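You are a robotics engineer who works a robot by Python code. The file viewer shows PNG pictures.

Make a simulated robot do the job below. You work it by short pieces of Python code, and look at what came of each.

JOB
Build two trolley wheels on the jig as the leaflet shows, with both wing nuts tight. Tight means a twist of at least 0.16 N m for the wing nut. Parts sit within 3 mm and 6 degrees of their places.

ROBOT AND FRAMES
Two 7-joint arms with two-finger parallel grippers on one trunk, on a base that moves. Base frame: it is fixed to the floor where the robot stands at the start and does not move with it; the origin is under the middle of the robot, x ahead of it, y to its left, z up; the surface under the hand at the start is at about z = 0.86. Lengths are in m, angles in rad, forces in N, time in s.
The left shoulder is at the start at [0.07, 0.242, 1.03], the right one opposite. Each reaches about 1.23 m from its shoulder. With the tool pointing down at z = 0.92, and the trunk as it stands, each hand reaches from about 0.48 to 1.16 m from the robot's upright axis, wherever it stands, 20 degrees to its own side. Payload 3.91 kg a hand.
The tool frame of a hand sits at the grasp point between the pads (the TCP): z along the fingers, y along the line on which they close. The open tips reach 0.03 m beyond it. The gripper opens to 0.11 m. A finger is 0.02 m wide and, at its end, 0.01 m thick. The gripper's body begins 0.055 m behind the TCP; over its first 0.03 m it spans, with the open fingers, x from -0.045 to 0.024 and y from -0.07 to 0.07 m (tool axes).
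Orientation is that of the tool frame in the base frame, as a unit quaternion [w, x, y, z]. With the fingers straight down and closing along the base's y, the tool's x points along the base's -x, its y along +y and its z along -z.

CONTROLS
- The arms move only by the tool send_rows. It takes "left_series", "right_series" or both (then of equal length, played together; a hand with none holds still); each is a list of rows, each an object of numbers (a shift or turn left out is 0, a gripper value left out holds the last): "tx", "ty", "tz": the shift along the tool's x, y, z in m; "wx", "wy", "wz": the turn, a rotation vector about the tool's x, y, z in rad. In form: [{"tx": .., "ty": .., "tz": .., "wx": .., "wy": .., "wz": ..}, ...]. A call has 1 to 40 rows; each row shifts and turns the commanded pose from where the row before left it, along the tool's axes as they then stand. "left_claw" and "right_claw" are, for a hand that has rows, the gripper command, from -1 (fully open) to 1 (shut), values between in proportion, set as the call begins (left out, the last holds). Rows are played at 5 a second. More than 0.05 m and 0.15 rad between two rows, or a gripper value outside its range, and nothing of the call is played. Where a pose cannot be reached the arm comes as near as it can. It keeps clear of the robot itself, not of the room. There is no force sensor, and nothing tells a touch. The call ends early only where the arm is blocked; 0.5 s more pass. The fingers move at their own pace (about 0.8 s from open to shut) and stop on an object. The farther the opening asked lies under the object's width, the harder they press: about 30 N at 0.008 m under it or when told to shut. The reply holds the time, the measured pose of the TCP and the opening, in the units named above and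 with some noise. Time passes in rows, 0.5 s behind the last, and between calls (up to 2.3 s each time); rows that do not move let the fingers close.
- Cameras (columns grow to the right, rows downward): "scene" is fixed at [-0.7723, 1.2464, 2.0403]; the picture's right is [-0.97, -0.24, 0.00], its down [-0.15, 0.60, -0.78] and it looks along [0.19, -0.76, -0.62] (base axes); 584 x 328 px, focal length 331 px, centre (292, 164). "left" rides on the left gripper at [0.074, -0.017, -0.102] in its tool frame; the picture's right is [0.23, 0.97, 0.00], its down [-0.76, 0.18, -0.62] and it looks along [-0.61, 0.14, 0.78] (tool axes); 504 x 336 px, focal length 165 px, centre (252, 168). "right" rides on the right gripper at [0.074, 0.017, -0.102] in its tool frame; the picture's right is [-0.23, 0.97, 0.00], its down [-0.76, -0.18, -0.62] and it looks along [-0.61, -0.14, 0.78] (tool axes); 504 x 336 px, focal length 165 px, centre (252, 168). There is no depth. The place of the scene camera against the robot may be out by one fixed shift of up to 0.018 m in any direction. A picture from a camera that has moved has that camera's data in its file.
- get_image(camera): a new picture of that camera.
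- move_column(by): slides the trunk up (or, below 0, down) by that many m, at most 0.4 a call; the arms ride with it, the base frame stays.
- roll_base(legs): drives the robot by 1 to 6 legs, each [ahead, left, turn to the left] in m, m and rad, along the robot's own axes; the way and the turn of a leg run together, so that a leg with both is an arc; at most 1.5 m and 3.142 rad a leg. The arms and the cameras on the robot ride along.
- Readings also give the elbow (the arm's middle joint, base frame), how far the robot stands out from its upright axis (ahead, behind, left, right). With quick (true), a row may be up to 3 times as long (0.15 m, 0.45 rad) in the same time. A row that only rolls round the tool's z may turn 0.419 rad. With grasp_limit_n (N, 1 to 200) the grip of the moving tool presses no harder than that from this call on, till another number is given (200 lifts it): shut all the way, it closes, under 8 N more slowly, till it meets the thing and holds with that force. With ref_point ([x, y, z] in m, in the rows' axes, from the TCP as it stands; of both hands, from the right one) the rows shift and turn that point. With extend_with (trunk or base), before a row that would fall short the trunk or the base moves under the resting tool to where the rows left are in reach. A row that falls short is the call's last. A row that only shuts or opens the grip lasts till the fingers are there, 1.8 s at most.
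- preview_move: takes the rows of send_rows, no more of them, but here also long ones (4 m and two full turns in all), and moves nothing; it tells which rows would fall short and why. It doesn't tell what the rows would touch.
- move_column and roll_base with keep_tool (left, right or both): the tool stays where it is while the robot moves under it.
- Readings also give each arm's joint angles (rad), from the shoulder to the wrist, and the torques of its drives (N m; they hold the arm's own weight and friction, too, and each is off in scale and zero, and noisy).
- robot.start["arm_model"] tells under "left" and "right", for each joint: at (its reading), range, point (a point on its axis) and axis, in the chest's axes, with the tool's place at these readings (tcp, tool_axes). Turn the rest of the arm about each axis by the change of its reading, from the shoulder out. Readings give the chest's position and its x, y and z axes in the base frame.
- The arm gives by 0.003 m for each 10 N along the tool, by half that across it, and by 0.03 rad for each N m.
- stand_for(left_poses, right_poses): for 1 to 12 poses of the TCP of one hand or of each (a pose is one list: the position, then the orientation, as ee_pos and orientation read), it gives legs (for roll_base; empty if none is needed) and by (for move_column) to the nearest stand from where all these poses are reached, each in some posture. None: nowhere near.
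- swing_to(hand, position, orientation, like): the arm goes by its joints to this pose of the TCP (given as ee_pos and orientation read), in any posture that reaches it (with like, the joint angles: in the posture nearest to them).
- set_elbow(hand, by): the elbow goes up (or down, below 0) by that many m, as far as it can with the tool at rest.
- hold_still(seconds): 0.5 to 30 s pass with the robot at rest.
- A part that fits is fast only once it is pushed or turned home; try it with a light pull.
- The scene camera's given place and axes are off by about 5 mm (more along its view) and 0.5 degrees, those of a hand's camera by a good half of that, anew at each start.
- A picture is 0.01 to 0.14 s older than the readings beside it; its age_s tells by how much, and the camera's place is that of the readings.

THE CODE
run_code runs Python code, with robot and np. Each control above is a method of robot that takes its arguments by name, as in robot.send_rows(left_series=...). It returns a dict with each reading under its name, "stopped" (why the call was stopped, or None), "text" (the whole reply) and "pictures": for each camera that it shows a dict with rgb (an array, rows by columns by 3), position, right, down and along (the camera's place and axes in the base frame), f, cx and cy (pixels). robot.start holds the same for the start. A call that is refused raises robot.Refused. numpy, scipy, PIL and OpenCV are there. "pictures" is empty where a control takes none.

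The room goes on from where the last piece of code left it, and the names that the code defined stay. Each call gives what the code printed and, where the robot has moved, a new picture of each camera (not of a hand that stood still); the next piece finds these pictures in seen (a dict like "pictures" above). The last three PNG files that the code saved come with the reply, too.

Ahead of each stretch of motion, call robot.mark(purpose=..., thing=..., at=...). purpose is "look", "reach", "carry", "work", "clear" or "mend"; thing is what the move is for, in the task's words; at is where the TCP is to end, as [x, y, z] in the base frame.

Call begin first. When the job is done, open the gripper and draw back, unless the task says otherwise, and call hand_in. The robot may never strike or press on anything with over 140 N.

Request:
begin()

```text
The code runs in /workdir/runs/start0.
t: 0.0
left_ee_pos: [0.5924, 0.2474, 1.2253]
left_orientation: [-0.001, 0.0, 1.0, 0.0]
left_finger_gap: 0.1099
left_joint angles: [2.007, 0.915, -1.297, 1.957, -1.054, 2.011, -1.943]
left_joint torques: [37.31, -11.32, 11.92, -6.3, 0.31, 0.25, 0.04]
left_elbow: [0.3926, 0.6459, 1.1925]
right_ee_pos: [0.6558, -0.3261, 1.2491]
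right_orientation: [-0.001, 0.0, 1.0, 0.0]
right_finger_gap: 0.1099
right_joint angles: [2.138, 0.96, -1.491, 1.78, -1.11, 2.012, -2.203]
right_joint torques: [23.03, -18.28, 9.89, -11.92, -0.06, -0.82, -0.27]
right_elbow: [0.3568, -0.665, 1.2156]
trunk travel left (down, up): [-0.475, 0.465]
robot x, y, heading: [0.0018, -0.0022, -0.004]
stands out: [0.721, 0.27, 0.738, 0.751]
chest position: [0.0081, 0.0002, 1.0291]
chest axes: [[1.0, 0.0, -0.0083], [0.0, 1.0, 0.0003], [0.0083, -0.0003, 1.0]]
at 0 s; pictures: scene, right, left
```

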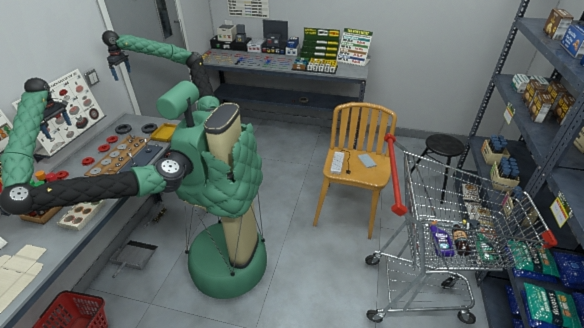

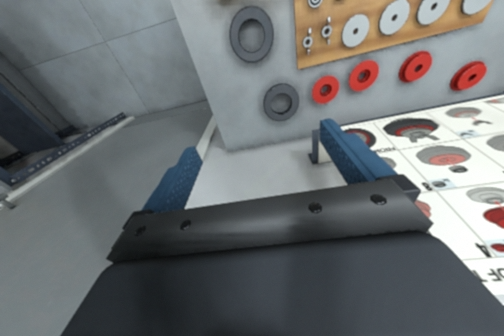

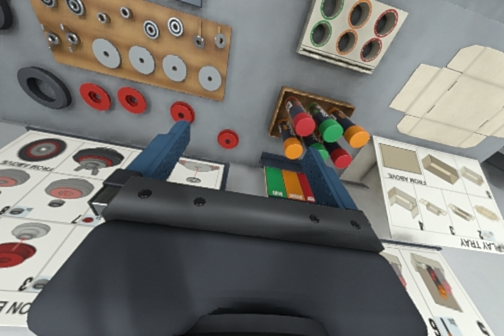

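```python
import numpy as np, cv2
from PIL import Image
print(robot.start.keys())
for k,v in robot.start.items():
    if k not in('pictures',): print(k, v)
P=robot.start['pictures']
for k,p in P.items():
    print(k,{a:b for a,b in p.items() if a!='rgb'})
def save(img,name,s=3,rot=False,crop=None):
    if crop is not None:
        x0,y0,x1,y1=crop; img=img[y0:y1,x0:x1]
    if rot: img=img[::-1,::-1]
    im=Image.fromarray(np.ascontiguousarray(img)); im=im.resize((int(im.width*s),int(im.height*s)),Image.LANCZOS); im.save(name)
save(P['scene']['rgb'],'scene.png',6,crop=(0,40,220,280))
save(P['left']['rgb'],'left.png',3,True)
save(P['right']['rgb'],'right.png',3,True)
```

```text
dict_keys(['stopped', 'text', 't', 'left_ee_pos', 'left_orientation', 'left_finger_gap', 'left_joint angles', 'left_joint torques', 'left_elbow', 'right_ee_pos', 'right_orientation', 'right_finger_gap', 'right_joint angles', 'right_joint torques', 'right_elbow', 'trunk travel left (down, up)', 'robot x, y, heading', 'stands out', 'chest position', 'chest axes', 'pictures', 'arm_model'])
stopped None
text t: 0.0
left_ee_pos: [0.5924, 0.2474, 1.2253]
left_orientation: [-0.001, 0.0, 1.0, 0.0]
left_finger_gap: 0.1099
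left_joint angles: [2.007, 0.915, -1.297, 1.957, -1.054, 2.011, -1.943]
left_joint torques: [37.31, -11.32, 11.92, -6.3, 0.31, 0.25, 0.04]
left_elbow: [0.3926, 0.6459, 1.1925]
right_ee_pos: [0.6558, -0.3261, 1.2491]
right_orientation: [-0.001, 0.0, 1.0, 0.0]
right_finger_gap: 0.1099
right_joint angles: [2.138, 0.96, -1.491, 1.78, -1.11, 2.012, -2.203]
right_joint torques: [23.03, -18.28, 9.89, -11.92, -0.06, -0.82, -0.27]
right_elbow: [0.3568, -0.665, 1.2156]
trunk travel left (down, up): [-0.475, 0.465]
robot x, y, heading: [0.0018, -0.0022, -0.004]
stands out: [0.721, 0.27, 0.738, 0.751]
chest position: [0.0081, 0.0002, 1.0291]
chest axes: [[1.0, 0.0, -0.0083], [0.0, 1.0, 0.0003], [0.0083, -0.0003, 1.0]]
t 0.0
left_ee_pos [0.5924, 0.2474, 1.2253]
left_orientation [-0.001, 0.0, 1.0, 0.0]
left_finger_gap 0.1099
left_joint angles [2.007, 0.915, -1.297, 1.957, -1.054, 2.011, -1.943]
left_joint torques [37.31, -11.32, 11.92, -6.3, 0.31, 0.25, 0.04]
left_elbow [0.3926, 0.6459, 1.1925]
right_ee_pos [0.6558, -0.3261, 1.2491]
right_orientation [-0.001, 0.0, 1.0, 0.0]
right_finger_gap 0.1099
right_joint angles [2.138, 0.96, -1.491, 1.78, -1.11, 2.012, -2.203]
right_joint torques [23.03, -18.28, 9.89, -11.92, -0.06, -0.82, -0.27]
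right_elbow [0.3568, -0.665, 1.2156]
trunk travel left (down, up) [-0.475, 0.465]
robot x, y, heading [0.0018, -0.0022, -0.004]
stands out [0.721, 0.27, 0.738, 0.751]
chest position [0.0081, 0.0002, 1.0291]
chest axes [[1.0, 0.0, -0.0083], [0.0, 1.0, 0.0003], [0.0083, -0.0003, 1.0]]
arm_model {'left': {'at': [2.00643, 0.9142, -1.29643, 1.95739, -1.05366, 2.01097, -1.94185], 'range': [[-1.15192, 2.96706], [-0.40143, 2.56563], [-2.56563, 2.56563], [0.03491, 2.51327], [-2.86234, 2.86234], [-2.00713, 2.00713], [-3.00197, 3.00197]], 'point': [[0.0615, 0.1562, 0.0012], [0.0615, 0.2428, 0.0012], [0.1509, 0.3714, 0.0437], [0.3808, 0.6494, 0.1641], [0.4592, 0.5338, 0.25], [0.5686, 0.2478, 0.3964], [0.5694, 0.2478, 0.3415]], 'axis': [[0.0, -1.0, 0.0003], [-0.4296, 0.0003, 0.903], [-0.5512, -0.7922, -0.2619], [0.6073, -0.1657, -0.777], [-0.3221, 0.8427, -0.4314], [0.9315, 0.3633, 0.0143], [-0.0155, 0.0004, 0.9999]], 'slides': [False, False, False, False, False, False, False], 'tcp': [0.5715, 0.2477, 0.2065], 'tool_axes': [[-0.9999, -0.0007, -0.0155], [-0.0007, 1.0, -0.0004], [0.0155, -0.0004, -0.9999]]}, 'right': {'at': [2.13785, 0.95923, -1.48999, 1.78024, -1.10968, 2.01271, -2.20191], 'range': [[-1.15192, 2.96706], [-0.40143, 2.56563], [-2.56563, 2.56563], [0.03491, 2.51327], [-2.86234, 2.86234], [-2.00713, 2.00713], [-3.00197, 3.00197]], 'point': [[0.0615, -0.1555, 0.0013], [0.0615, -0.2422, 0.0013], [0.1396, -0.375, 0.0521], [0.3457, -0.6637, 0.1894], [0.4523, -0.5723, 0.2743], [0.6311, -0.3245, 0.4221], [0.6319, -0.3246, 0.3671]], 'axis': [[0.0, -1.0, 0.0003], [0.5441, -0.0003, -0.839], [0.4817, -0.8187, 0.3127], [-0.5978, -0.0461, 0.8003], [0.5267, 0.73, 0.4355], [-0.8072, 0.5901, -0.013], [0.0156, -0.0007, -0.9999]], 'slides': [False, False, False, False, False, False, False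], 'tcp': [0.634, -0.3247, 0.2321], 'tool_axes': [[-0.9999, 0.0, -0.0156], [0.0, 1.0, -0.0007], [0.0156, -0.0007, -0.9999]]}}
scene {'position': array([-0.7723,  1.2464,  2.0403]), 'right': array([-0.9711, -0.2387,  0.    ]), 'down': array([-0.1483,  0.6035, -0.7834]), 'along': array([ 0.187 , -0.7608, -0.6215]), 'f': 331.0, 'cx': 292.0, 'cy': 164.0, 'age_s': 0.1}
right {'position': array([ 0.5825, -0.3066,  1.3533]), 'right': array([2.269e-01, 9.739e-01, 3.000e-04]), 'down': array([ 0.762 , -0.1777,  0.6228]), 'along': array([ 0.6066, -0.1411, -0.7824]), 'f': 164.9, 'cx': 252.0, 'cy': 168.0, 'age_s': 0.093}
left {'position': array([0.5177, 0.2301, 1.329 ]), 'right': array([-2.302e-01,  9.732e-01,  2.000e-04]), 'down': array([0.7605, 0.1798, 0.6239]), 'along': array([ 0.6072,  0.1439, -0.7815]), 'f': 164.9, 'cx': 252.0, 'cy': 168.0, 'age_s': 0.11}
at 0 s; pictures: scene.png, left.png, right.png
```

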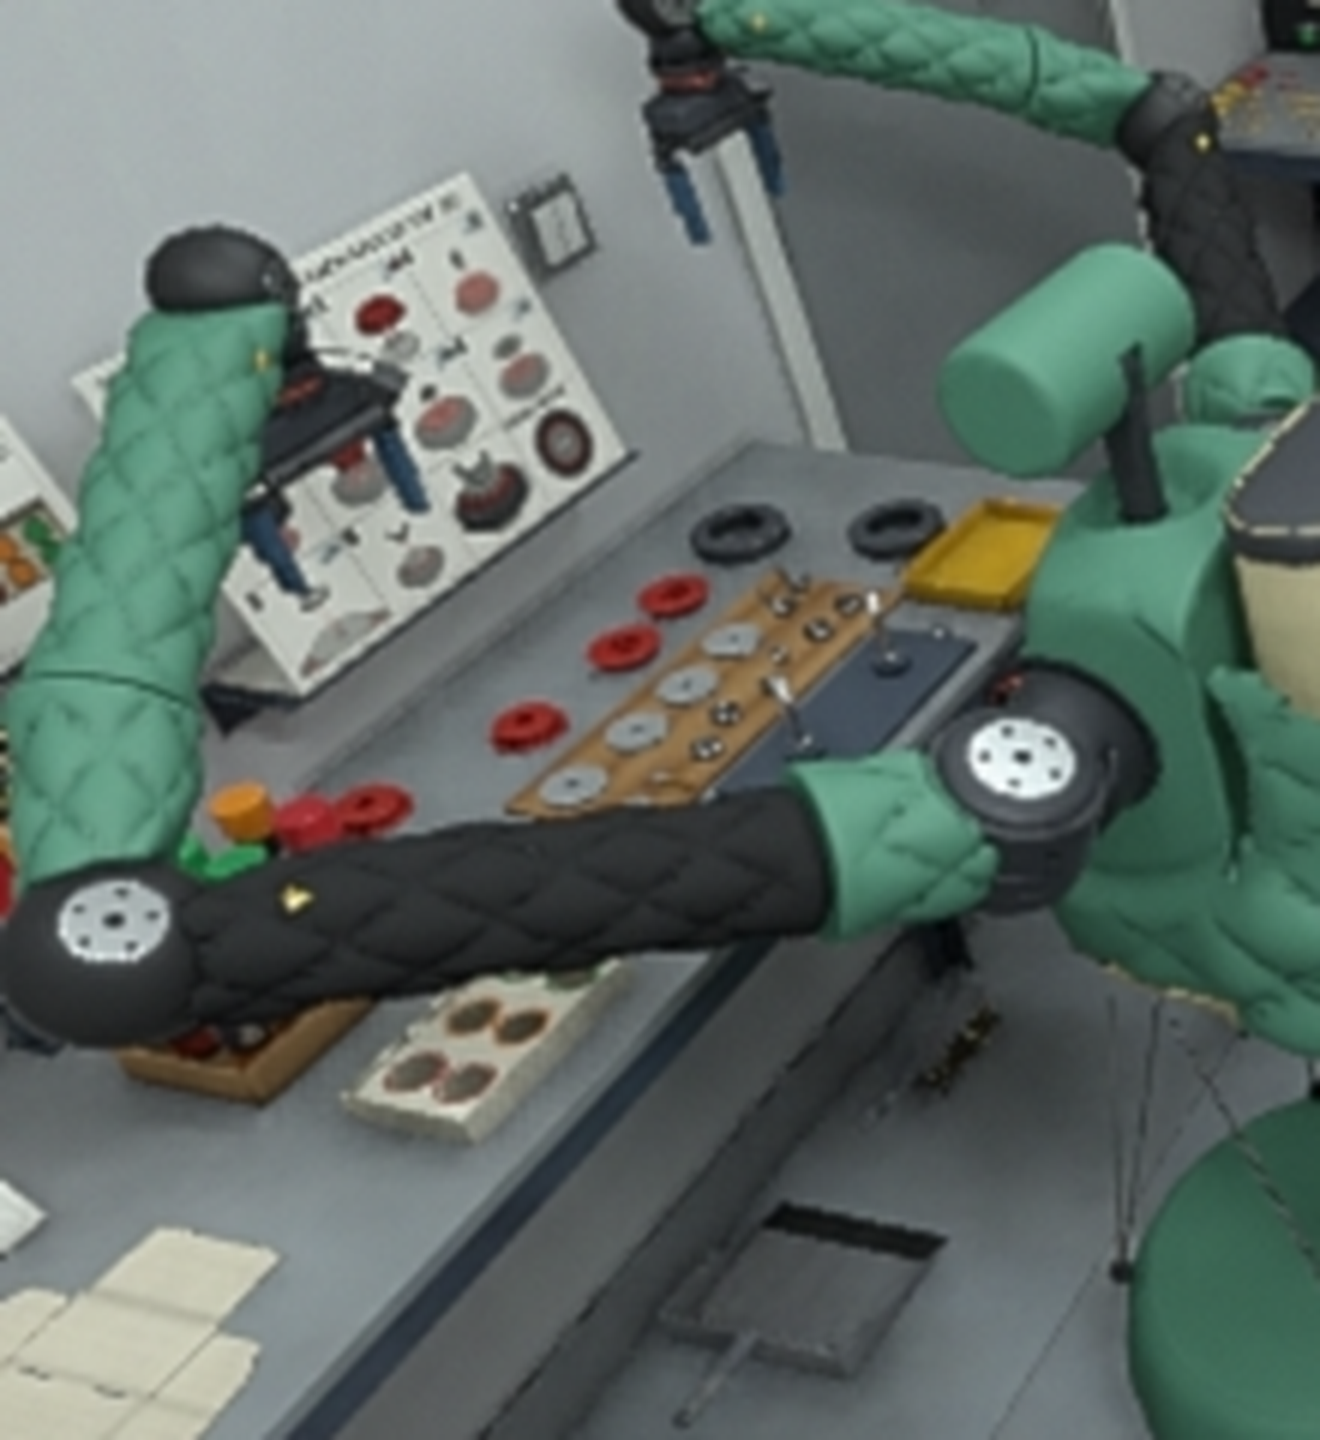

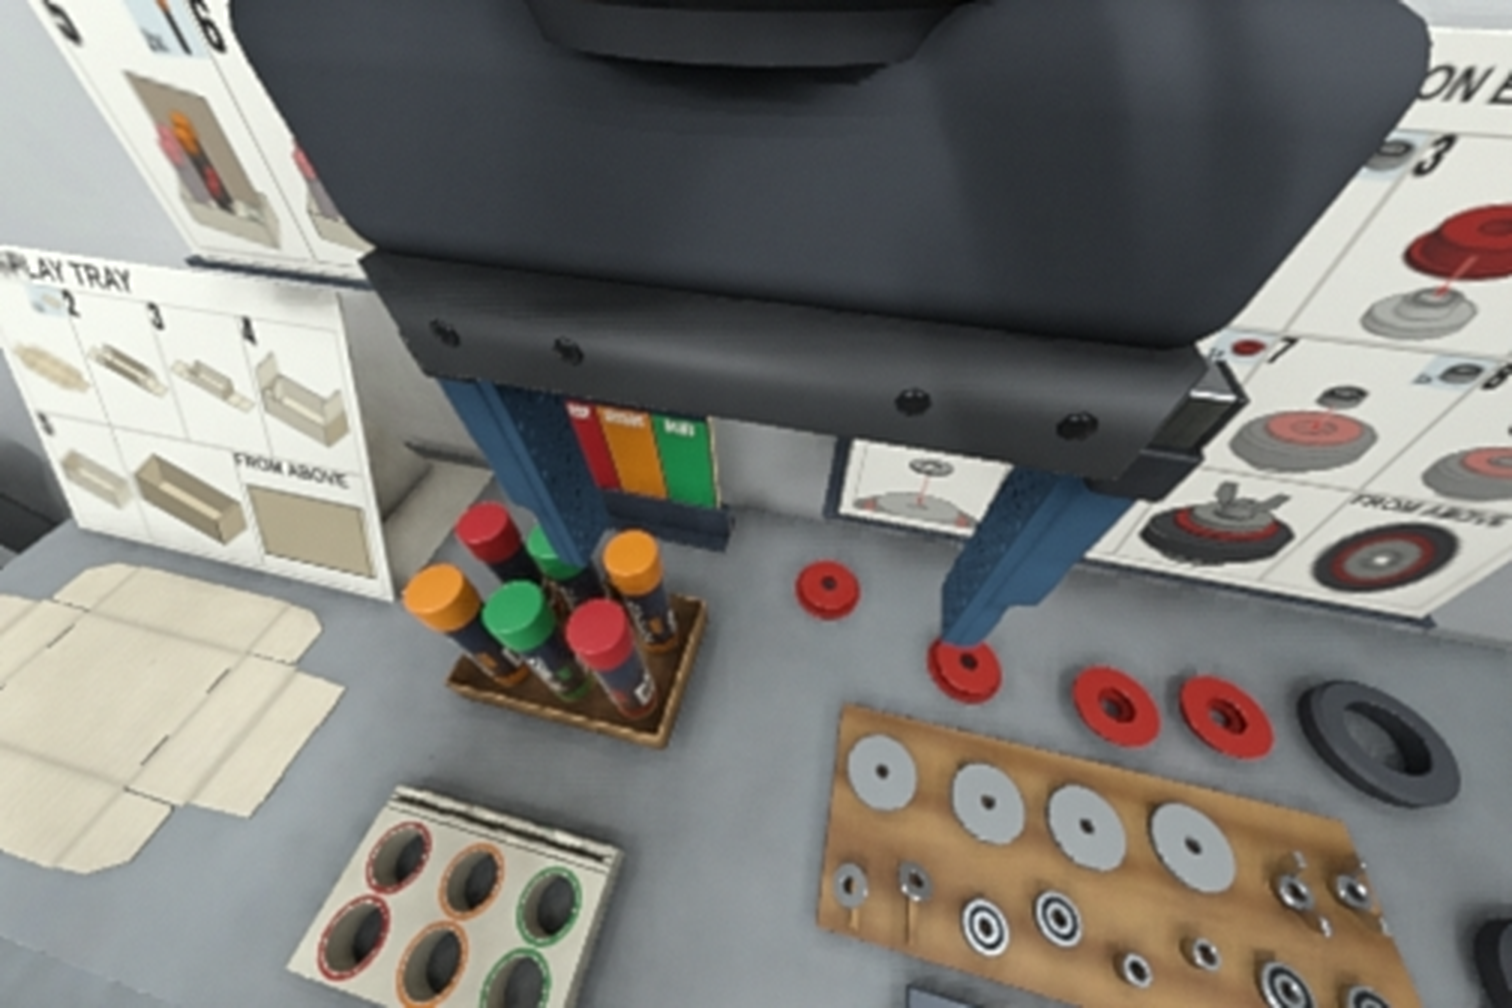

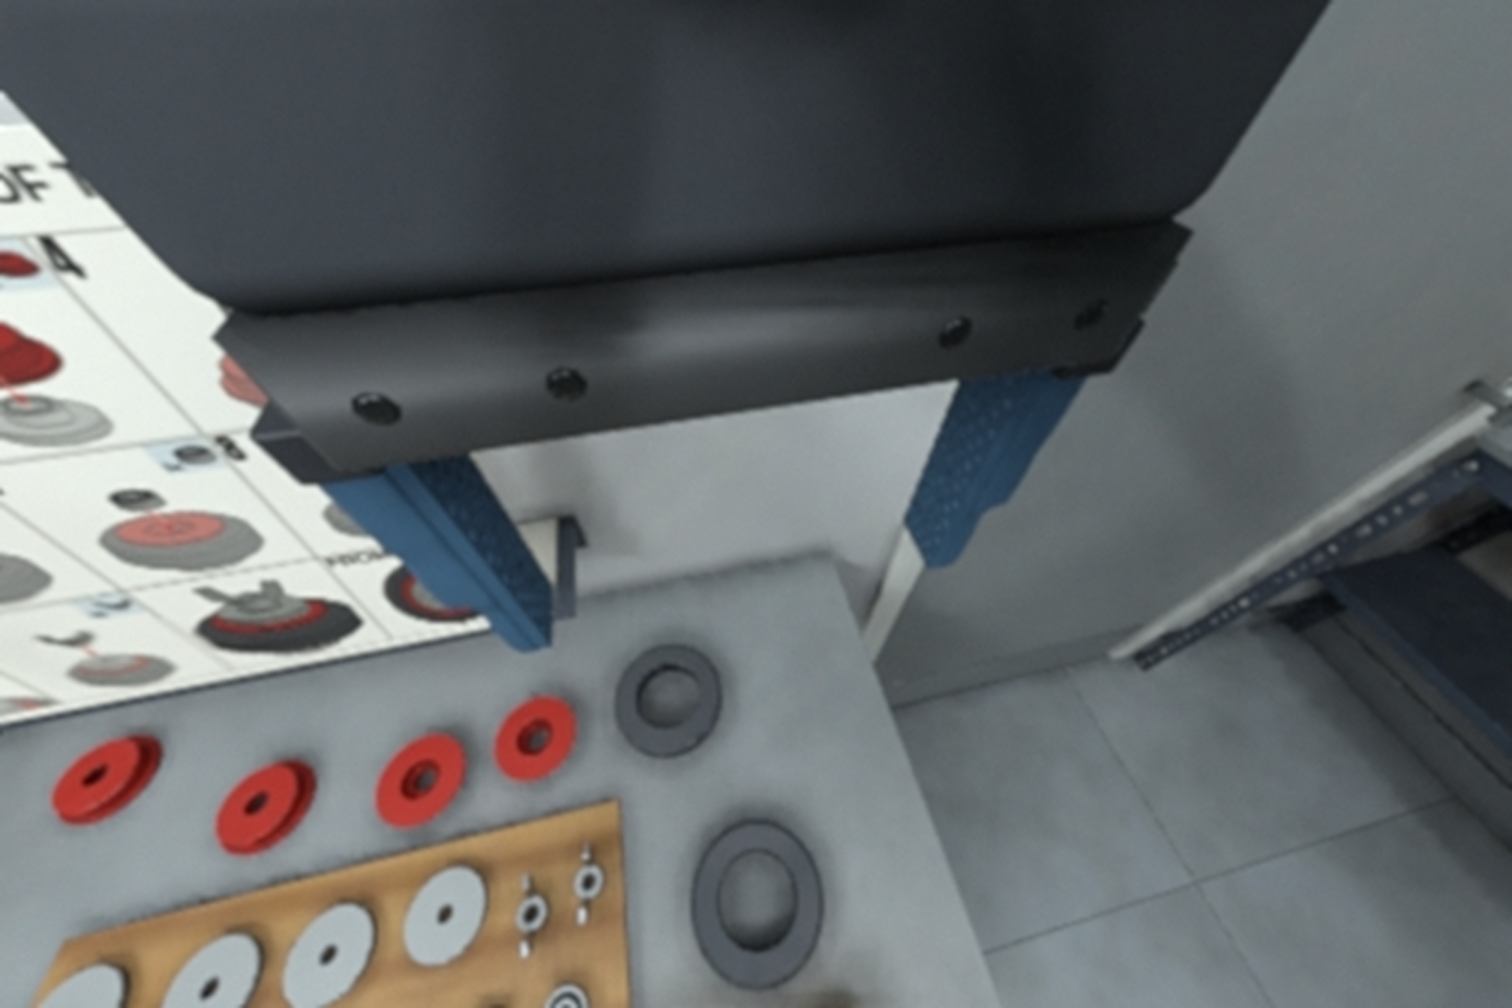

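```python
from scipy.spatial.transform import Rotation as Rot
def ray(p,u,v):
    d=p['along']+p['right']*(u-p['cx'])/p['f']+p['down']*(v-p['cy'])/p['f']
    return np.array(p['position']),d/np.linalg.norm(d)
def proj(p,X):
    X=np.asarray(X,float); d=X-p['position']
    z=d@p['along']
    return np.stack([p['cx']+p['f']*(d@p['right'])/z,p['cy']+p['f']*(d@p['down'])/z],-1)
def onz(p,u,v,z):
    o,d=ray(p,u,v); return o+d*(z-o[2])/d[2]
def tri(*obs):
    A=np.zeros((3,3));b=np.zeros(3)
    for p,u,v in obs:
        o,d=ray(p,u,v); M=np.eye(3)-np.outer(d,d); A+=M;b+=M@o
    X=np.linalg.solve(A,b)
    return X,[np.round(proj(p,X)-(u,v),1) for p,u,v in obs]
np.set_printoptions(precision=4,suppress=True,linewidth=160)
S,L,Rr=P['scene'],P['left'],P['right']
sc=lambda x,y:(S,x/6,y/6+40)
lf=lambda x,y:(L,504-x/3,336-y/3)
rt=lambda x,y:(Rr,504-x/3,336-y/3)
print('red1',tri(sc(370,805),lf(828,583),))
print('red2',tri(sc(528,718),lf(967,662),rt(257,803)))
print('red3',tri(sc(625,645),lf(1116,707),rt(421,780)))
print('red4',tri(sc(675,594),lf(1226,716),rt(535,738)))
print('disc4',tri(sc(732,640),lf(1193,845),rt(446,914)))
print('disc3',tri(sc(686,686),lf(1086,826),rt(329,954)))
print('disc2',tri(sc(636,732),lf(988,802),rt(210,986)))
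print('leaf BR',tri(sc(628,452),lf(1425,615)))
print('leaf BL',tri(sc(300,693),lf(838,515)))
def ortho(p,x0,x1,y0,y1,z,res=0.0005):
    xs=np.arange(x1,x0,-res); ys=np.arange(y1,y0,-res)
    X,Y=np.meshgrid(xs,ys,indexing='ij')
    uv=proj(p,np.stack([X,Y,np.full_like(X,z)],-1)).astype(np.float32)-0.5
    return cv2.remap(p['rgb'],uv[...,0],uv[...,1],cv2.INTER_CUBIC)
Image.fromarray(ortho(S,0.25,0.9,-0.6,0.5,0.87,0.0008)).save('o.png')
```

```text
red1 (array([0.7762, 0.2132, 0.8809]), [array([-1.3, -0. ]), array([-0.9, -1.8])])
red2 (array([0.7278, 0.0746, 0.8828]), [array([-2. ,  0.3]), array([-2.2, -0.6]), array([-0.8, -2.8])])
red3 (array([ 0.7173, -0.0516,  0.881 ]), [array([-1.6,  0.5]), array([-2.6, -0.6]), array([-1., -2.])])
red4 (array([ 0.7306, -0.1438,  0.8794]), [array([-1.7,  0.5]), array([-2.9, -1.1]), array([-1.3, -1.6])])
disc4 (array([ 0.6213, -0.086 ,  0.8798]), [array([-1.7,  0.5]), array([-2.7, -2. ]), array([-1.8, -1.7])])
disc3 (array([ 0.6163, -0.0089,  0.8802]), [array([-1.7,  0.3]), array([-1.9, -1.4]), array([-1.6, -2.2])])
disc2 (array([0.616 , 0.0646, 0.8809]), [array([-1.8,  0.1]), array([-1.2, -0.9]), array([-1.8, -2.8])])
leaf BR (array([ 0.7974, -0.228 ,  0.9882]), [array([-0.2,  0.9]), array([-4.3,  0.3])])
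leaf BL (array([0.764 , 0.2211, 1.0157]), [array([-0.2, -0. ]), array([-0.1, -0.4])])
at 0 s; pictures: o.png
```

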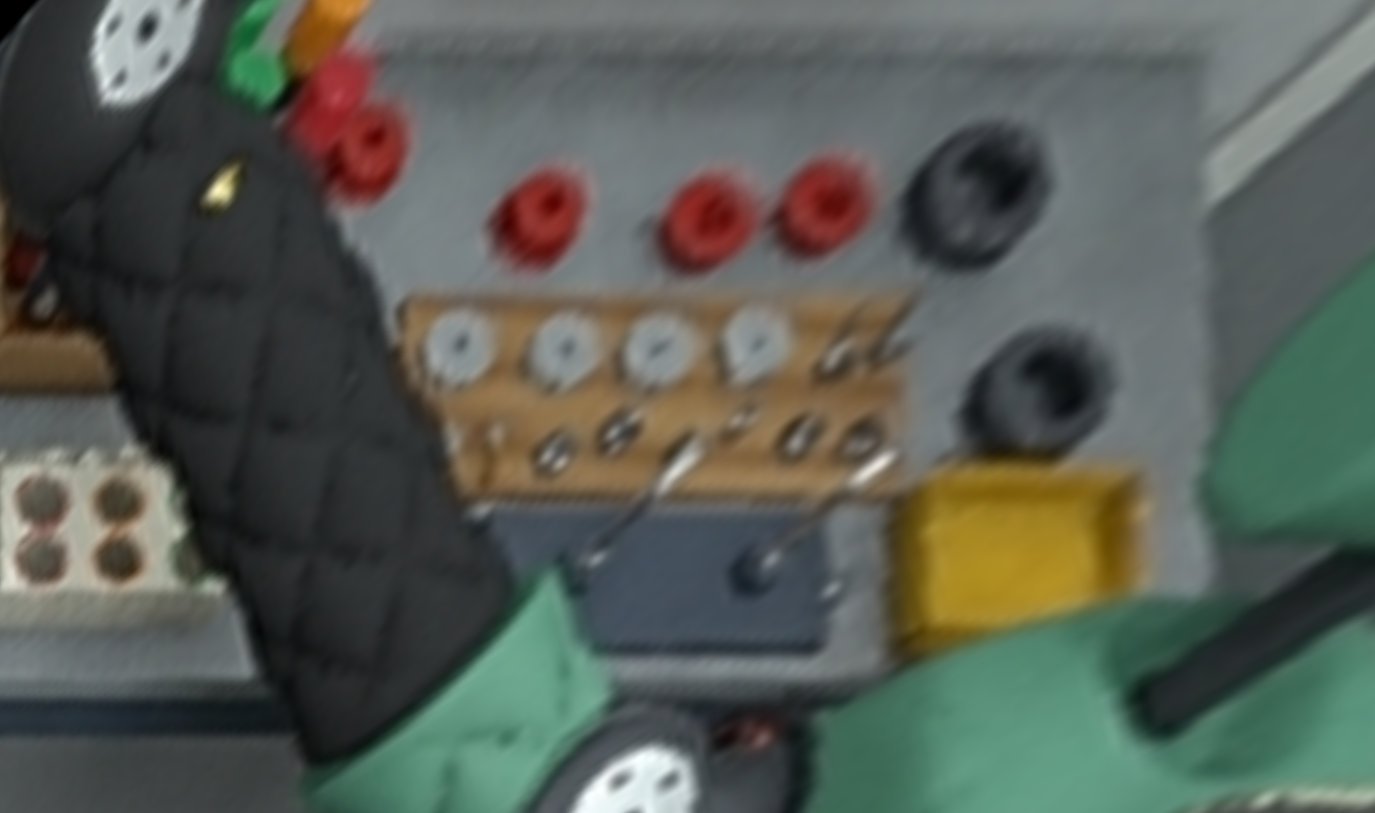

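```python
print('bearing8',tri(lf(1343,396),rt(137,500),sc(428,393)))
print('bearing8',tri(lf(1343,396),rt(137,500)))
print('final',tri(lf(1250,505),rt(245,598),sc(474,475)))
print('final',tri(lf(1250,505),rt(245,598)))
print('hub3 low',tri(lf(1420,312),rt(45,418)))
print('hub3 low',tri(lf(1420,312),rt(45,418),sc(400,345)))
print('fromabove',tri(lf(1385,558),sc(563,443)))
for z in (1.2,1.25,1.3,1.35): print(z,onz(*sc(468,175),z),onz(*sc(75,375),z))
for z in (0.96,0.98,1.0,1.02): print(z,onz(*sc(628,452),z),onz(*sc(300,693),z))
print(onz(*sc(745,440),0.86),onz(*rt(830,552),0.86))
print(robot.stand_for(left_poses=[[0.45,0.03,0.92,0,0,1,0],[0.78,0.21,0.89,0,0,1,0],[0.45,-0.11,0.92,0,0,1,0]],right_poses=[[0.45,0.03,0.92,0,0,1,0],[0.73,-0.28,0.89,0,0,1,0],[0.45,-0.11,0.92,0,0,1,0]]))
```

```text
bearing8 (array([ 0.8023, -0.0407,  1.1573]), [array([-6.8,  1.3]), array([-2. , -2.5]), array([-1.3,  0.6])])
bearing8 (array([ 0.8064, -0.0358,  1.1548]), [array([-0.7,  2.1]), array([-1.3, -2. ])])
final (array([ 0.787 , -0.0385,  1.079 ]), [array([-1.9,  0.6]), array([-1.8, -3. ]), array([-1.1, -0.1])])
final (array([ 0.7895, -0.0362,  1.0794]), [array([-0.2,  1.9]), array([-0.8, -1.9])])
hub3 low (array([ 0.8154, -0.0363,  1.201 ]), [array([-1.6,  3.1]), array([-2.5, -3. ])])
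hub3 low (array([ 0.811 , -0.0419,  1.2035]), [array([-9.8,  2.7]), array([-3.3, -3.2]), array([-1.3,  0.8])])
fromabove (array([ 0.8031, -0.1628,  1.0353]), [array([-3.8,  0.5]), array([-0.2,  0.8])])
1.2 [ 1.0421 -0.403   1.2   ] [1.0543 0.0611 1.2   ]
1.25 [ 0.9341 -0.3049  1.25  ] [0.9456 0.1316 1.25  ]
1.3 [ 0.8262 -0.2067  1.3   ] [0.8369 0.2021 1.3   ]
1.35 [ 0.7182 -0.1086  1.35  ] [0.7282 0.2727 1.35  ]
0.96 [ 0.8459 -0.278   0.96  ] [0.8459 0.1654 0.96  ]
0.98 [ 0.8159 -0.2497  0.98  ] [0.8159 0.1854 0.98  ]
1.0 [ 0.786  -0.2215  1.    ] [0.7859 0.2054 1.    ]
1.02 [ 0.756  -0.1933  1.02  ] [0.756  0.2254 1.02  ]
[ 0.8798 -0.4764  0.86  ] [ 0.8744 -0.4644  0.86  ]
{'stopped': None, 'text': 'legs: []\nby: 0.0', 'legs': [], 'by': 0.0, 'pictures': {}}
at 0 s; pictures: scene
```

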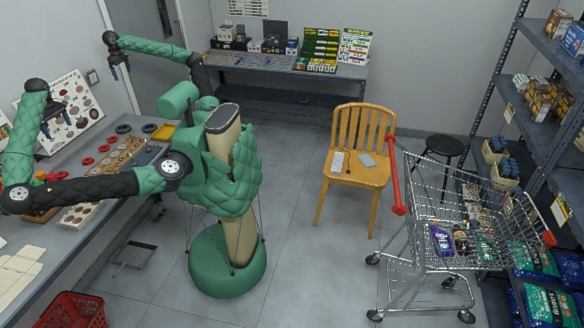

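```python
AM=robot.start['arm_model']
def q2R(q): return Rot.from_quat([q[1],q[2],q[3],q[0]]).as_matrix()
def R2q(R):
    q=Rot.from_matrix(R).as_quat(); return [float(q[3]),float(q[0]),float(q[1]),float(q[2])]
def fk(h,q,cp,cR=np.eye(3)):
    m=AM[h]; R=np.eye(3); t=np.zeros(3); pts=[]
    for i in range(7):
        p=np.array(m['point'][i]); a=np.array(m['axis'][i]); a=a/np.linalg.norm(a)
        pts.append(cp+cR@(R@p+t))
        Ri=Rot.from_rotvec(a*(q[i]-m['at'][i])).as_matrix()
        t=R@(p-Ri@p)+t; R=R@Ri
    return cp+cR@(R@np.array(m['tcp'])+t), cR@R@np.array(m['tool_axes']).T, np.array(pts)
from scipy.optimize import least_squares
def ik(h,pos,R,cp,q0,w=0.02):
    rg=np.array(AM[h]['range'])
    def f(q):
        p,Rm,_=fk(h,q,cp)
        return np.r_[(p-pos)*10,Rot.from_matrix(Rm@R.T).as_rotvec()*2,w*(q-q0)]
    s=least_squares(f,np.clip(q0,rg[:,0]+1e-3,rg[:,1]-1e-3),bounds=(rg[:,0],rg[:,1]))
    return s.x,np.linalg.norm(s.fun[:6])
RD=np.diag([-1.,1,-1])
def Rdown(yaw=0,pitch=0,roll=0):
    # yaw about base z; pitch>0 tips the fingers toward the side away from the camera
    return Rot.from_euler('z',yaw,degrees=True).as_matrix()@Rot.from_euler('y',-pitch,degrees=True).as_matrix()@Rot.from_euler('x',roll,degrees=True).as_matrix()@RD
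for dx,dz in((0,0),(-0.12,0),(0,0.15),(-0.12,0.15),(-0.12,0.25)):
    cp=np.array([0.008+dx,0,1.029+dz]); print(dx,dz)
    for h in('left','right'):
        q0=np.array(AM[h]['at'])
        for pos in([0.45,0.03,0.92],[0.45,-0.11,1.05],[0.73,0.05,0.89]):
            q,e=ik(h,np.array(pos),RD,cp,q0); print('  ',h,pos,q.round(2),round(e,3),fk(h,q,cp)[2][3].round(2))
```

```text
0 0
   left [0.45, 0.03, 0.92] [ 1.68  0.61 -1.48  2.41 -1.39  1.61 -1.34] 0.0 [0.53 0.52 1.09]
   left [0.45, -0.11, 1.05] [ 1.91  0.32 -1.42  2.15 -1.16  1.6  -1.28] 0.0 [0.56 0.38 1.21]
   left [0.73, 0.05, 0.89] [ 1.62  0.59 -1.55  1.84 -1.51  1.61 -1.89] 0.0 [0.54 0.51 1.06]
   right [0.45, 0.03, 0.92] [ 1.8   0.48 -1.6   2.34 -1.36  1.48 -1.29] 0.0 [ 0.55 -0.46  1.15]
   right [0.45, -0.11, 1.05] [ 2.04  0.81 -1.54  2.39 -1.07  1.59 -1.56] 0.0 [ 0.42 -0.61  1.21]
   right [0.73, 0.05, 0.89] [ 1.71  0.41 -1.66  1.75 -1.45  1.52 -1.81] 0.0 [ 0.57 -0.43  1.1 ]
-0.12 0
   left [0.45, 0.03, 0.92] [ 1.66  0.62 -1.5   2.18 -1.44  1.63 -1.58] 0.0 [0.41 0.53 1.08]
   left [0.45, -0.11, 1.05] [ 1.84  0.34 -1.45  1.95 -1.24  1.67 -1.5 ] 0.0 [0.45 0.39 1.18]
   left [0.73, 0.05, 0.89] [ 1.63  0.48 -1.57  1.52 -1.51  1.6  -2.1 ] 0.0 [0.44 0.46 1.06]
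   right [0.45, 0.03, 0.92] [ 1.77  0.5  -1.62  2.12 -1.39  1.52 -1.53] 0.0 [ 0.43 -0.47  1.13]
   right [0.45, -0.11, 1.05] [ 1.95  0.77 -1.56  2.16 -1.18  1.65 -1.74] 0.0 [ 0.33 -0.59  1.19]
   right [0.73, 0.05, 0.89] [ 1.7   0.32 -1.67  1.43 -1.44  1.53 -2.04] 0.0 [ 0.47 -0.38  1.1 ]
0 0.15
   left [0.45, 0.03, 0.92] [ 1.41  0.62 -1.6   2.41 -1.74  1.58 -1.34] 0.0 [0.53 0.52 1.11]
   left [0.45, -0.11, 1.05] [ 1.66  0.3  -1.52  2.24 -1.45  1.58 -1.21] 0.0 [0.59 0.37 1.23]
   left [0.73, 0.05, 0.89] [ 1.46  0.58 -1.64  1.83 -1.68  1.48 -1.89] 0.0 [0.54 0.51 1.13]
   right [0.45, 0.03, 0.92] [ 1.5   0.47 -1.68  2.35 -1.71  1.51 -1.26] 0.0 [ 0.57 -0.46  1.14]
   right [0.45, -0.11, 1.05] [ 1.77  0.81 -1.63  2.49 -1.41  1.52 -1.48] 0.0 [ 0.46 -0.61  1.26]
   right [0.73, 0.05, 0.89] [ 1.54  0.4  -1.73  1.74 -1.62  1.41 -1.8 ] 0.0 [ 0.58 -0.42  1.16]
-0.12 0.15
   left [0.45, 0.03, 0.92] [ 1.46  0.62 -1.61  2.18 -1.7   1.54 -1.58] 0.0 [0.41 0.53 1.13]
   left [0.45, -0.11, 1.05] [ 1.65  0.34 -1.54  2.02 -1.47  1.59 -1.46] 0.0 [0.47 0.39 1.22]
   left [0.73, 0.05, 0.89] [ 1.49  0.48 -1.65  1.51 -1.63  1.46 -2.11] 0.0 [0.45 0.46 1.14]
   right [0.45, 0.03, 0.92] [ 1.54  0.5  -1.7   2.12 -1.66  1.47 -1.51] 0.0 [ 0.44 -0.47  1.17]
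   right [0.45, -0.11, 1.05] [ 1.75  0.79 -1.65  2.24 -1.43  1.53 -1.7 ] 0.0 [ 0.35 -0.6   1.25]
   right [0.73, 0.05, 0.89] [ 1.54  0.31 -1.74  1.41 -1.56  1.4  -2.04] 0.0 [ 0.48 -0.37  1.16]
-0.12 0.25
   left [0.45, 0.03, 0.92] [ 1.33  0.61 -1.68  2.13 -1.86  1.47 -1.6 ] 0.0 [0.4  0.52 1.17]
   left [0.45, -0.11, 1.05] [ 1.51  0.34 -1.6   2.03 -1.63  1.55 -1.46] 0.0 [0.47 0.39 1.25]
   left [0.73, 0.05, 0.89] [ 1.39  0.45 -1.69  1.45 -1.7   1.36 -2.12] 0.0 [0.44 0.45 1.19]
   right [0.45, 0.03, 0.92] [ 1.4   0.49 -1.75  2.07 -1.82  1.42 -1.53] 0.0 [ 0.44 -0.46  1.19]
   right [0.45, -0.11, 1.05] [ 1.6   0.79 -1.7   2.24 -1.61  1.47 -1.68] 0.0 [ 0.36 -0.6   1.29]
   right [0.73, 0.05, 0.89] [ 1.44  0.29 -1.78  1.36 -1.63  1.31 -2.05] 0.0 [ 0.47 -0.36  1.21]
at 0 s; pictures: none, as the robot has not moved
```

```python
robot.mark(purpose="reach",thing="working stand in front of the jig",at=[0.472,0.247,1.225])
r=robot.roll_base(legs=[[-0.12,0,0]])
print(r['text'])
print(r['pictures'].keys())
```

```text
t: 1.6
left_ee_pos: [0.4659, 0.2473, 1.2262]
left_orientation: [0.001, -0.002, 1.0, 0.0]
left_finger_gap: 0.1099
left_joint angles: [2.007, 0.915, -1.295, 1.958, -1.052, 2.011, -1.941]
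left_joint torques: [35.92, -12.28, 11.05, -6.57, 0.24, 0.17, 0.05]
left_elbow: [0.2683, 0.6495, 1.1926]
right_ee_pos: [0.5302, -0.3239, 1.2526]
right_orientation: [0.001, -0.002, 1.0, 0.0]
right_finger_gap: 0.1099
right_joint angles: [2.138, 0.96, -1.489, 1.782, -1.108, 2.012, -2.201]
right_joint torques: [21.44, -19.57, 7.67, -12.79, -0.25, -1.07, -0.07]
right_elbow: [0.2366, -0.6618, 1.2166]
trunk travel left (down, up): [-0.475, 0.465]
robot x, y, heading: [-0.1258, 0.0027, 0.006]
stands out: [0.718, 0.27, 0.739, 0.751]
chest position: [-0.115, 0.0003, 1.0297]
chest axes: [[1.0, 0.003, -0.0067], [-0.003, 1.0, 0.0003], [0.0067, -0.0003, 1.0]]
dict_keys([])
at 2 s; pictures: scene, right, left
```

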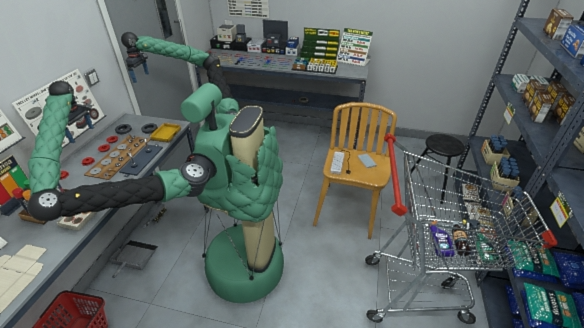

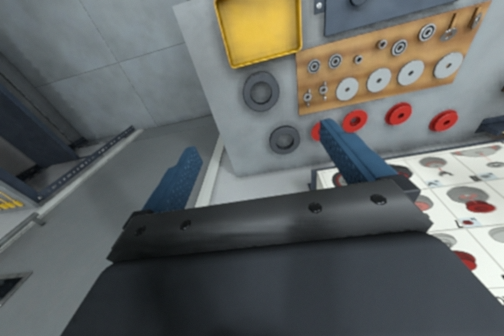

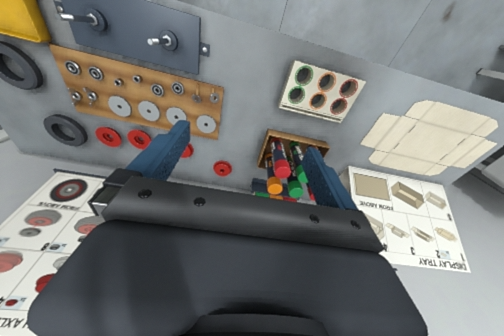

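```python
V1={k:dict(v) for k,v in seen.items()}
def grab(cam,n=4):
    ps=[]
    for i in range(n):
        r=robot.get_image(camera=cam); ps.append(r['pictures'][cam])
    p=dict(ps[-1]); p['rgb']=np.clip(np.mean([q['rgb'].astype(float) for q in ps],0)+0.5,0,255).astype(np.uint8)
    for k in('position','right','down','along'): p[k]=np.mean([q[k] for q in ps],0)
    p['t']=r.get('t'); 
    return p,r
save(V1['scene']['rgb'],'scene.png',7,crop=(0,55,200,240))
save(V1['left']['rgb'],'left.png',5,True,crop=(0,0,260,200))
save(V1['right']['rgb'],'right.png',5,True,crop=(200,0,504,200))
```

```text
at 2 s; pictures: scene.png, left.png, right.png
```

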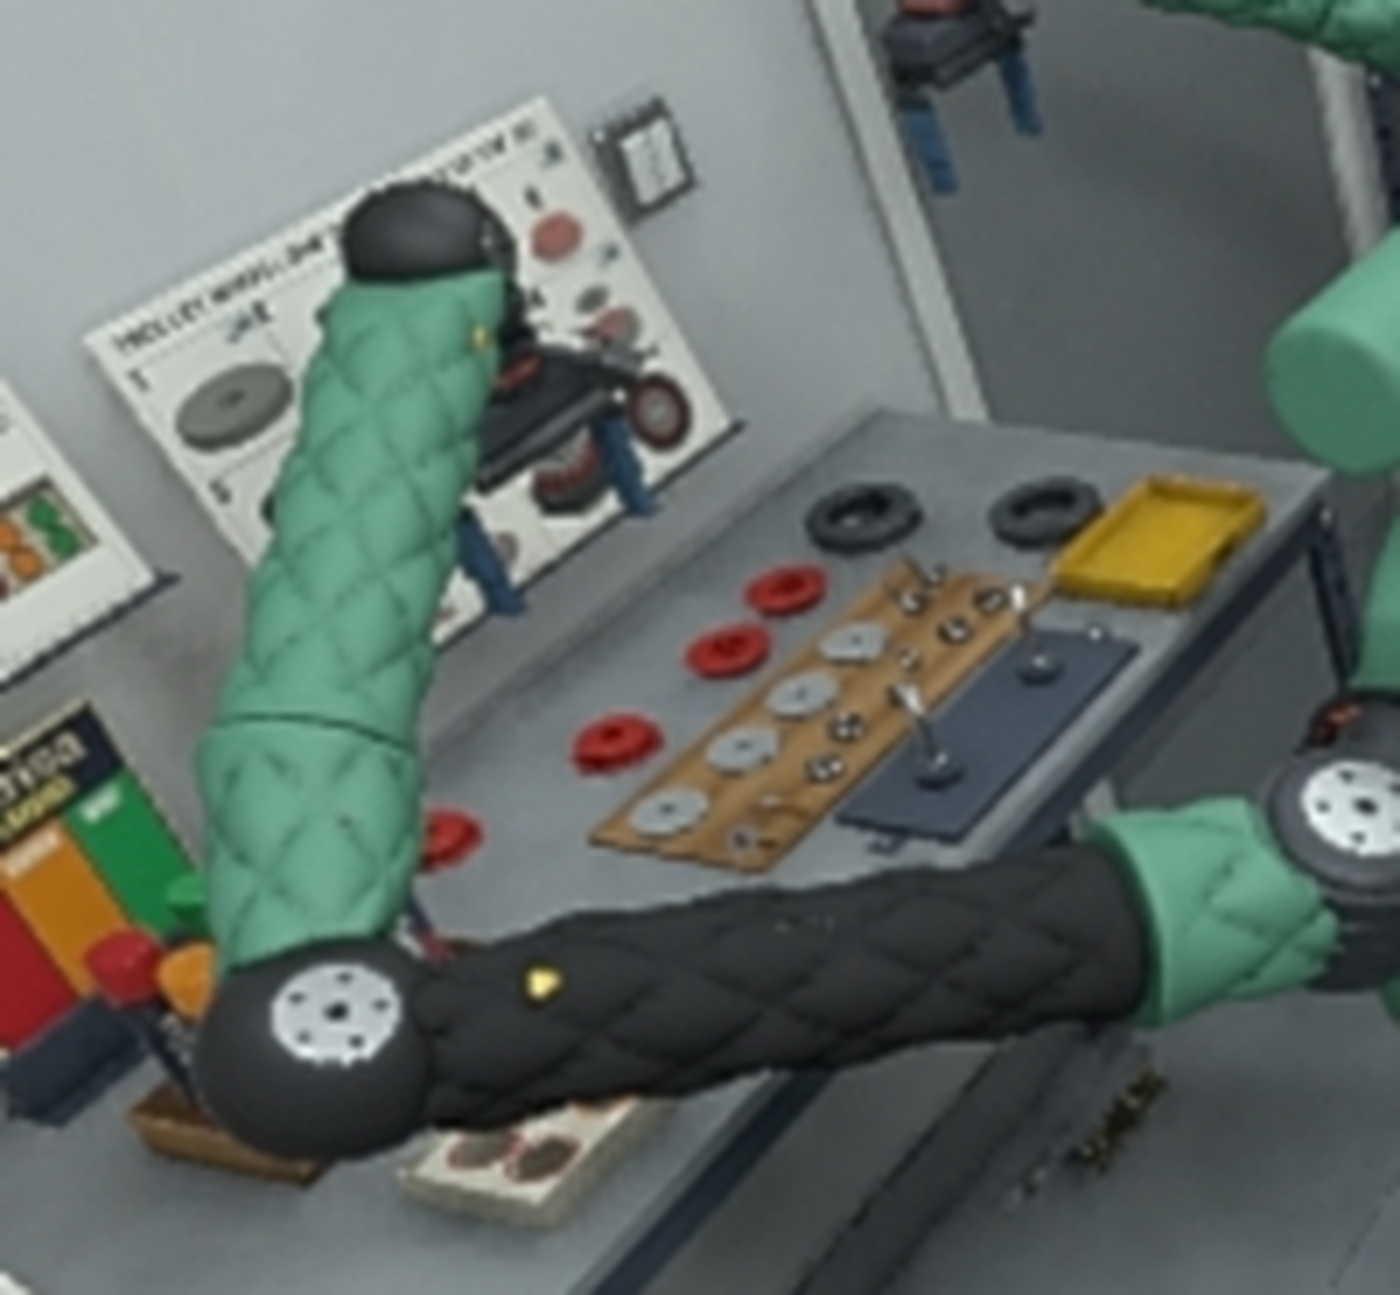

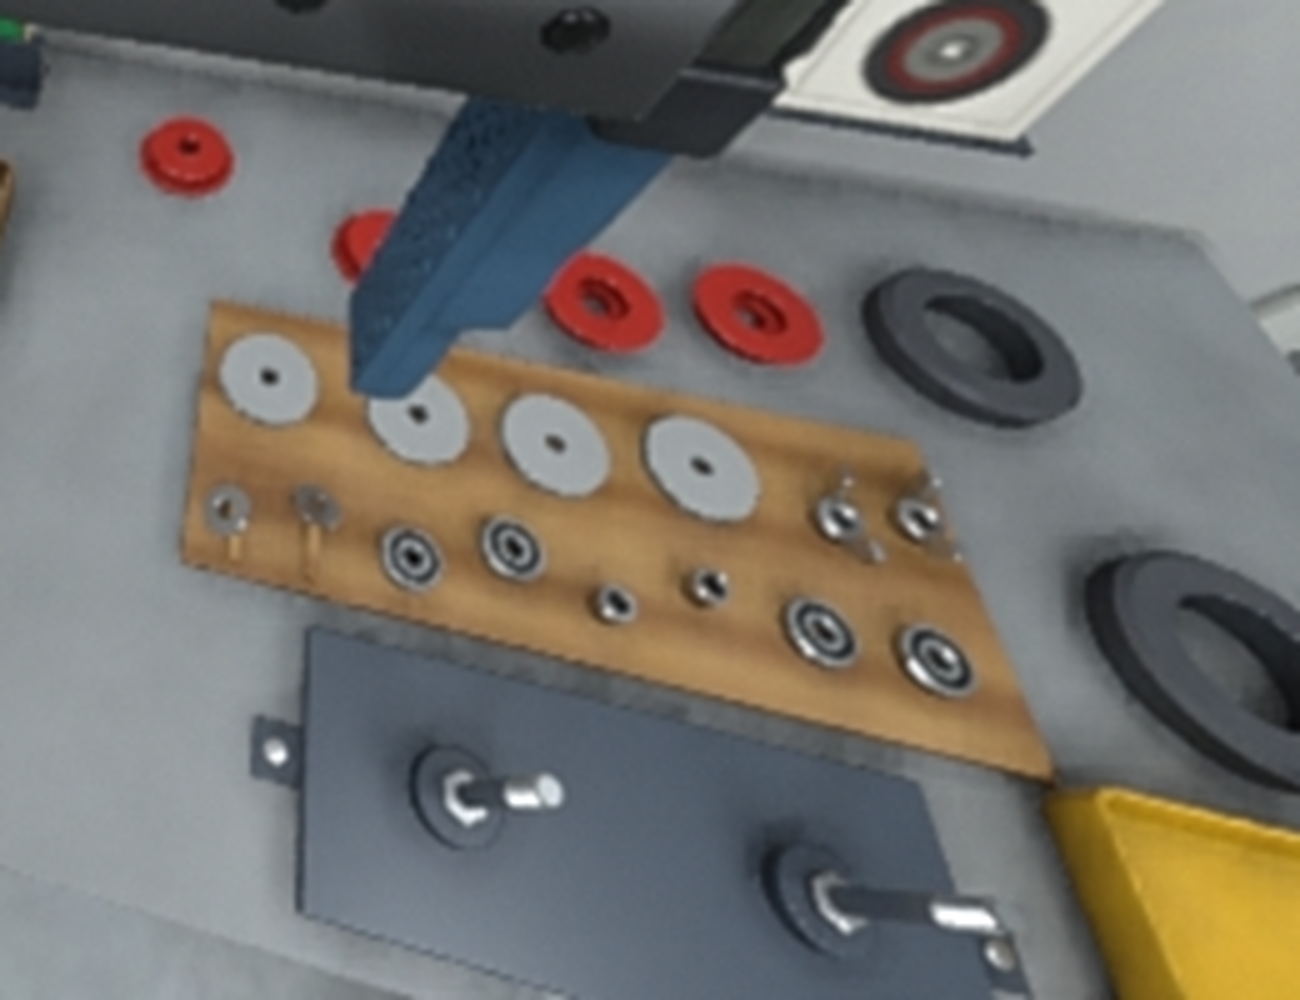

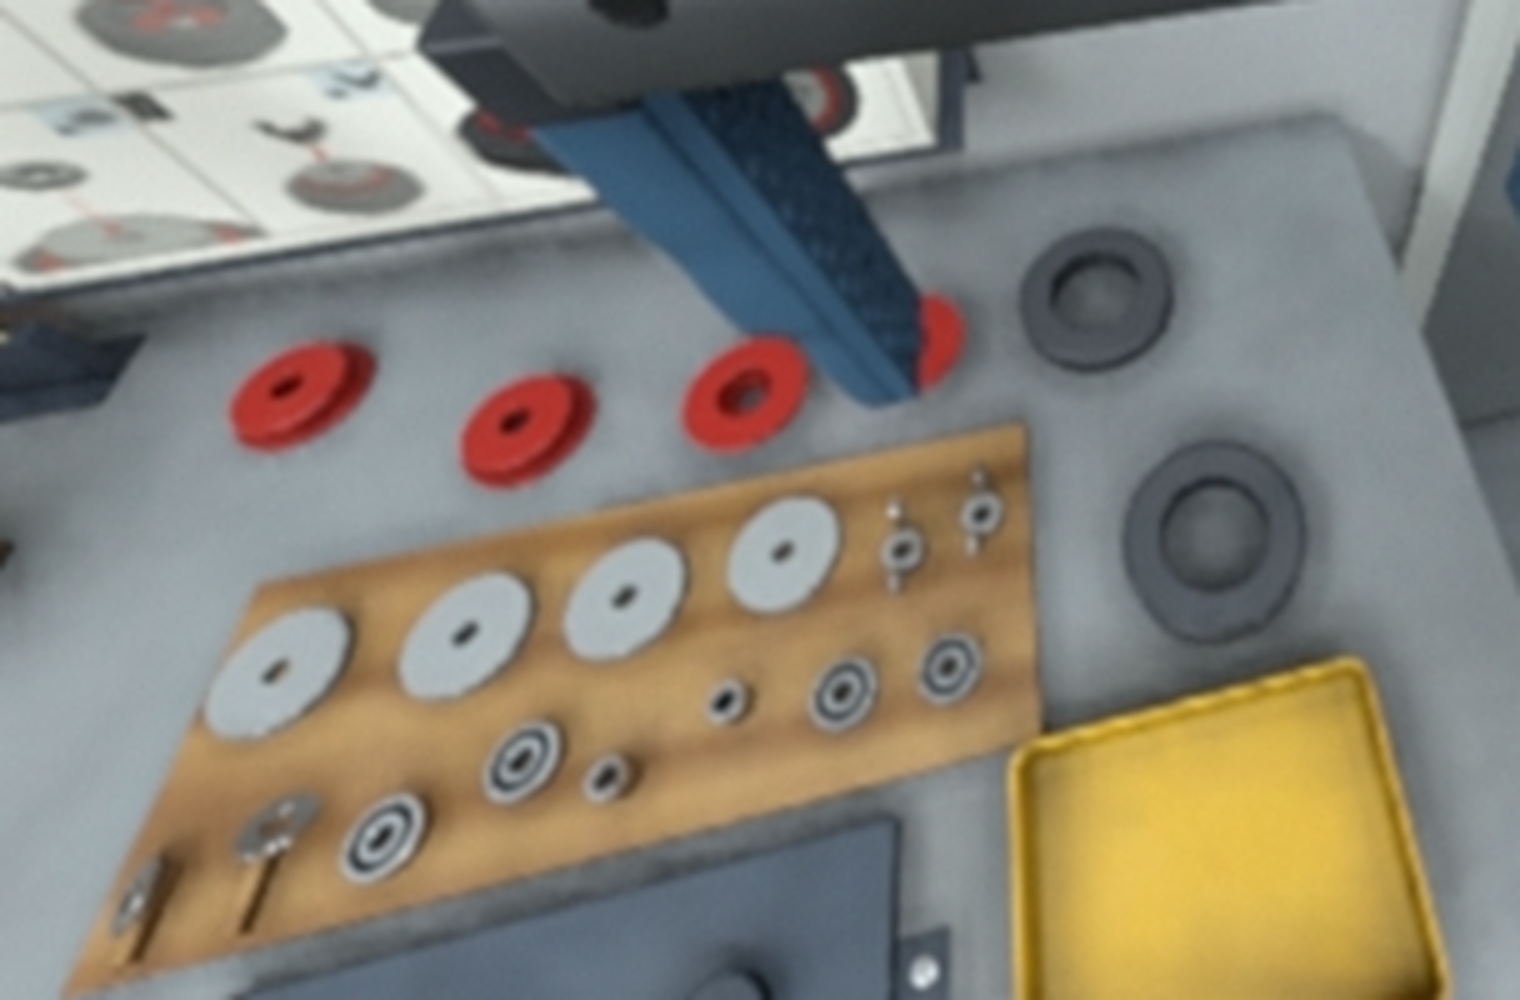

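```python
r=robot.get_image(camera='left'); print(r['text']); print(r.keys())
a=[];
for i in range(6):
    r=robot.get_image(camera='left'); p=r['pictures']['left']; a.append(np.r_[p['position'],p['along'],p['right']]); 
print(np.array(a)); print(r.get('t'))
def rows_between(poses,p0,R0):
    rows=[];p=p0.copy();R=R0.copy()
    for (p1,R1) in poses:
        t=R.T@(p1-p); w=Rot.from_matrix(R.T@R1).as_rotvec()
        rows.append(dict(tx=float(t[0]),ty=float(t[1]),tz=float(t[2]),wx=float(w[0]),wy=float(w[1]),wz=float(w[2])))
        p,R=p1,R1
    return rows
p0=np.array([0.4659, 0.2473, 1.2262]);R0=q2R([0.001, -0.002, 1.0, 0.0])
print(robot.preview_move(left_series=rows_between([(np.array([0.60,0.03,1.21]),Rdown(-10,62))],p0,R0))['text'])
cp=np.array([-0.115,0,1.03])
print(ik('left',np.array([0.60,0.03,1.21]),Rdown(-10,62),cp,np.array(AM['left']['at'])))
```

```text
taken
dict_keys(['stopped', 'text', 'taken', 'pictures'])
[[ 0.3919  0.2319  1.3303  0.6075  0.1432 -0.7813 -0.2309  0.973  -0.0012]
 [ 0.3919  0.2319  1.3303  0.6075  0.1432 -0.7813 -0.2309  0.973  -0.0012]
 [ 0.3919  0.2319  1.3303  0.6075  0.1432 -0.7813 -0.2309  0.973  -0.0012]
 [ 0.3919  0.2319  1.3303  0.6075  0.1432 -0.7813 -0.2309  0.973  -0.0012]
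 [ 0.3919  0.2319  1.3303  0.6075  0.1432 -0.7813 -0.2309  0.973  -0.0012]
 [ 0.3919  0.2319  1.3303  0.6075  0.1432 -0.7813 -0.2309  0.973  -0.0012]]
None
every row is in reach
(array([ 1.9083,  0.6546, -1.3928,  2.0916, -2.1743,  1.4512, -1.8519]), np.float64(0.0003161315141695085))
at 2 s; pictures: scene
```

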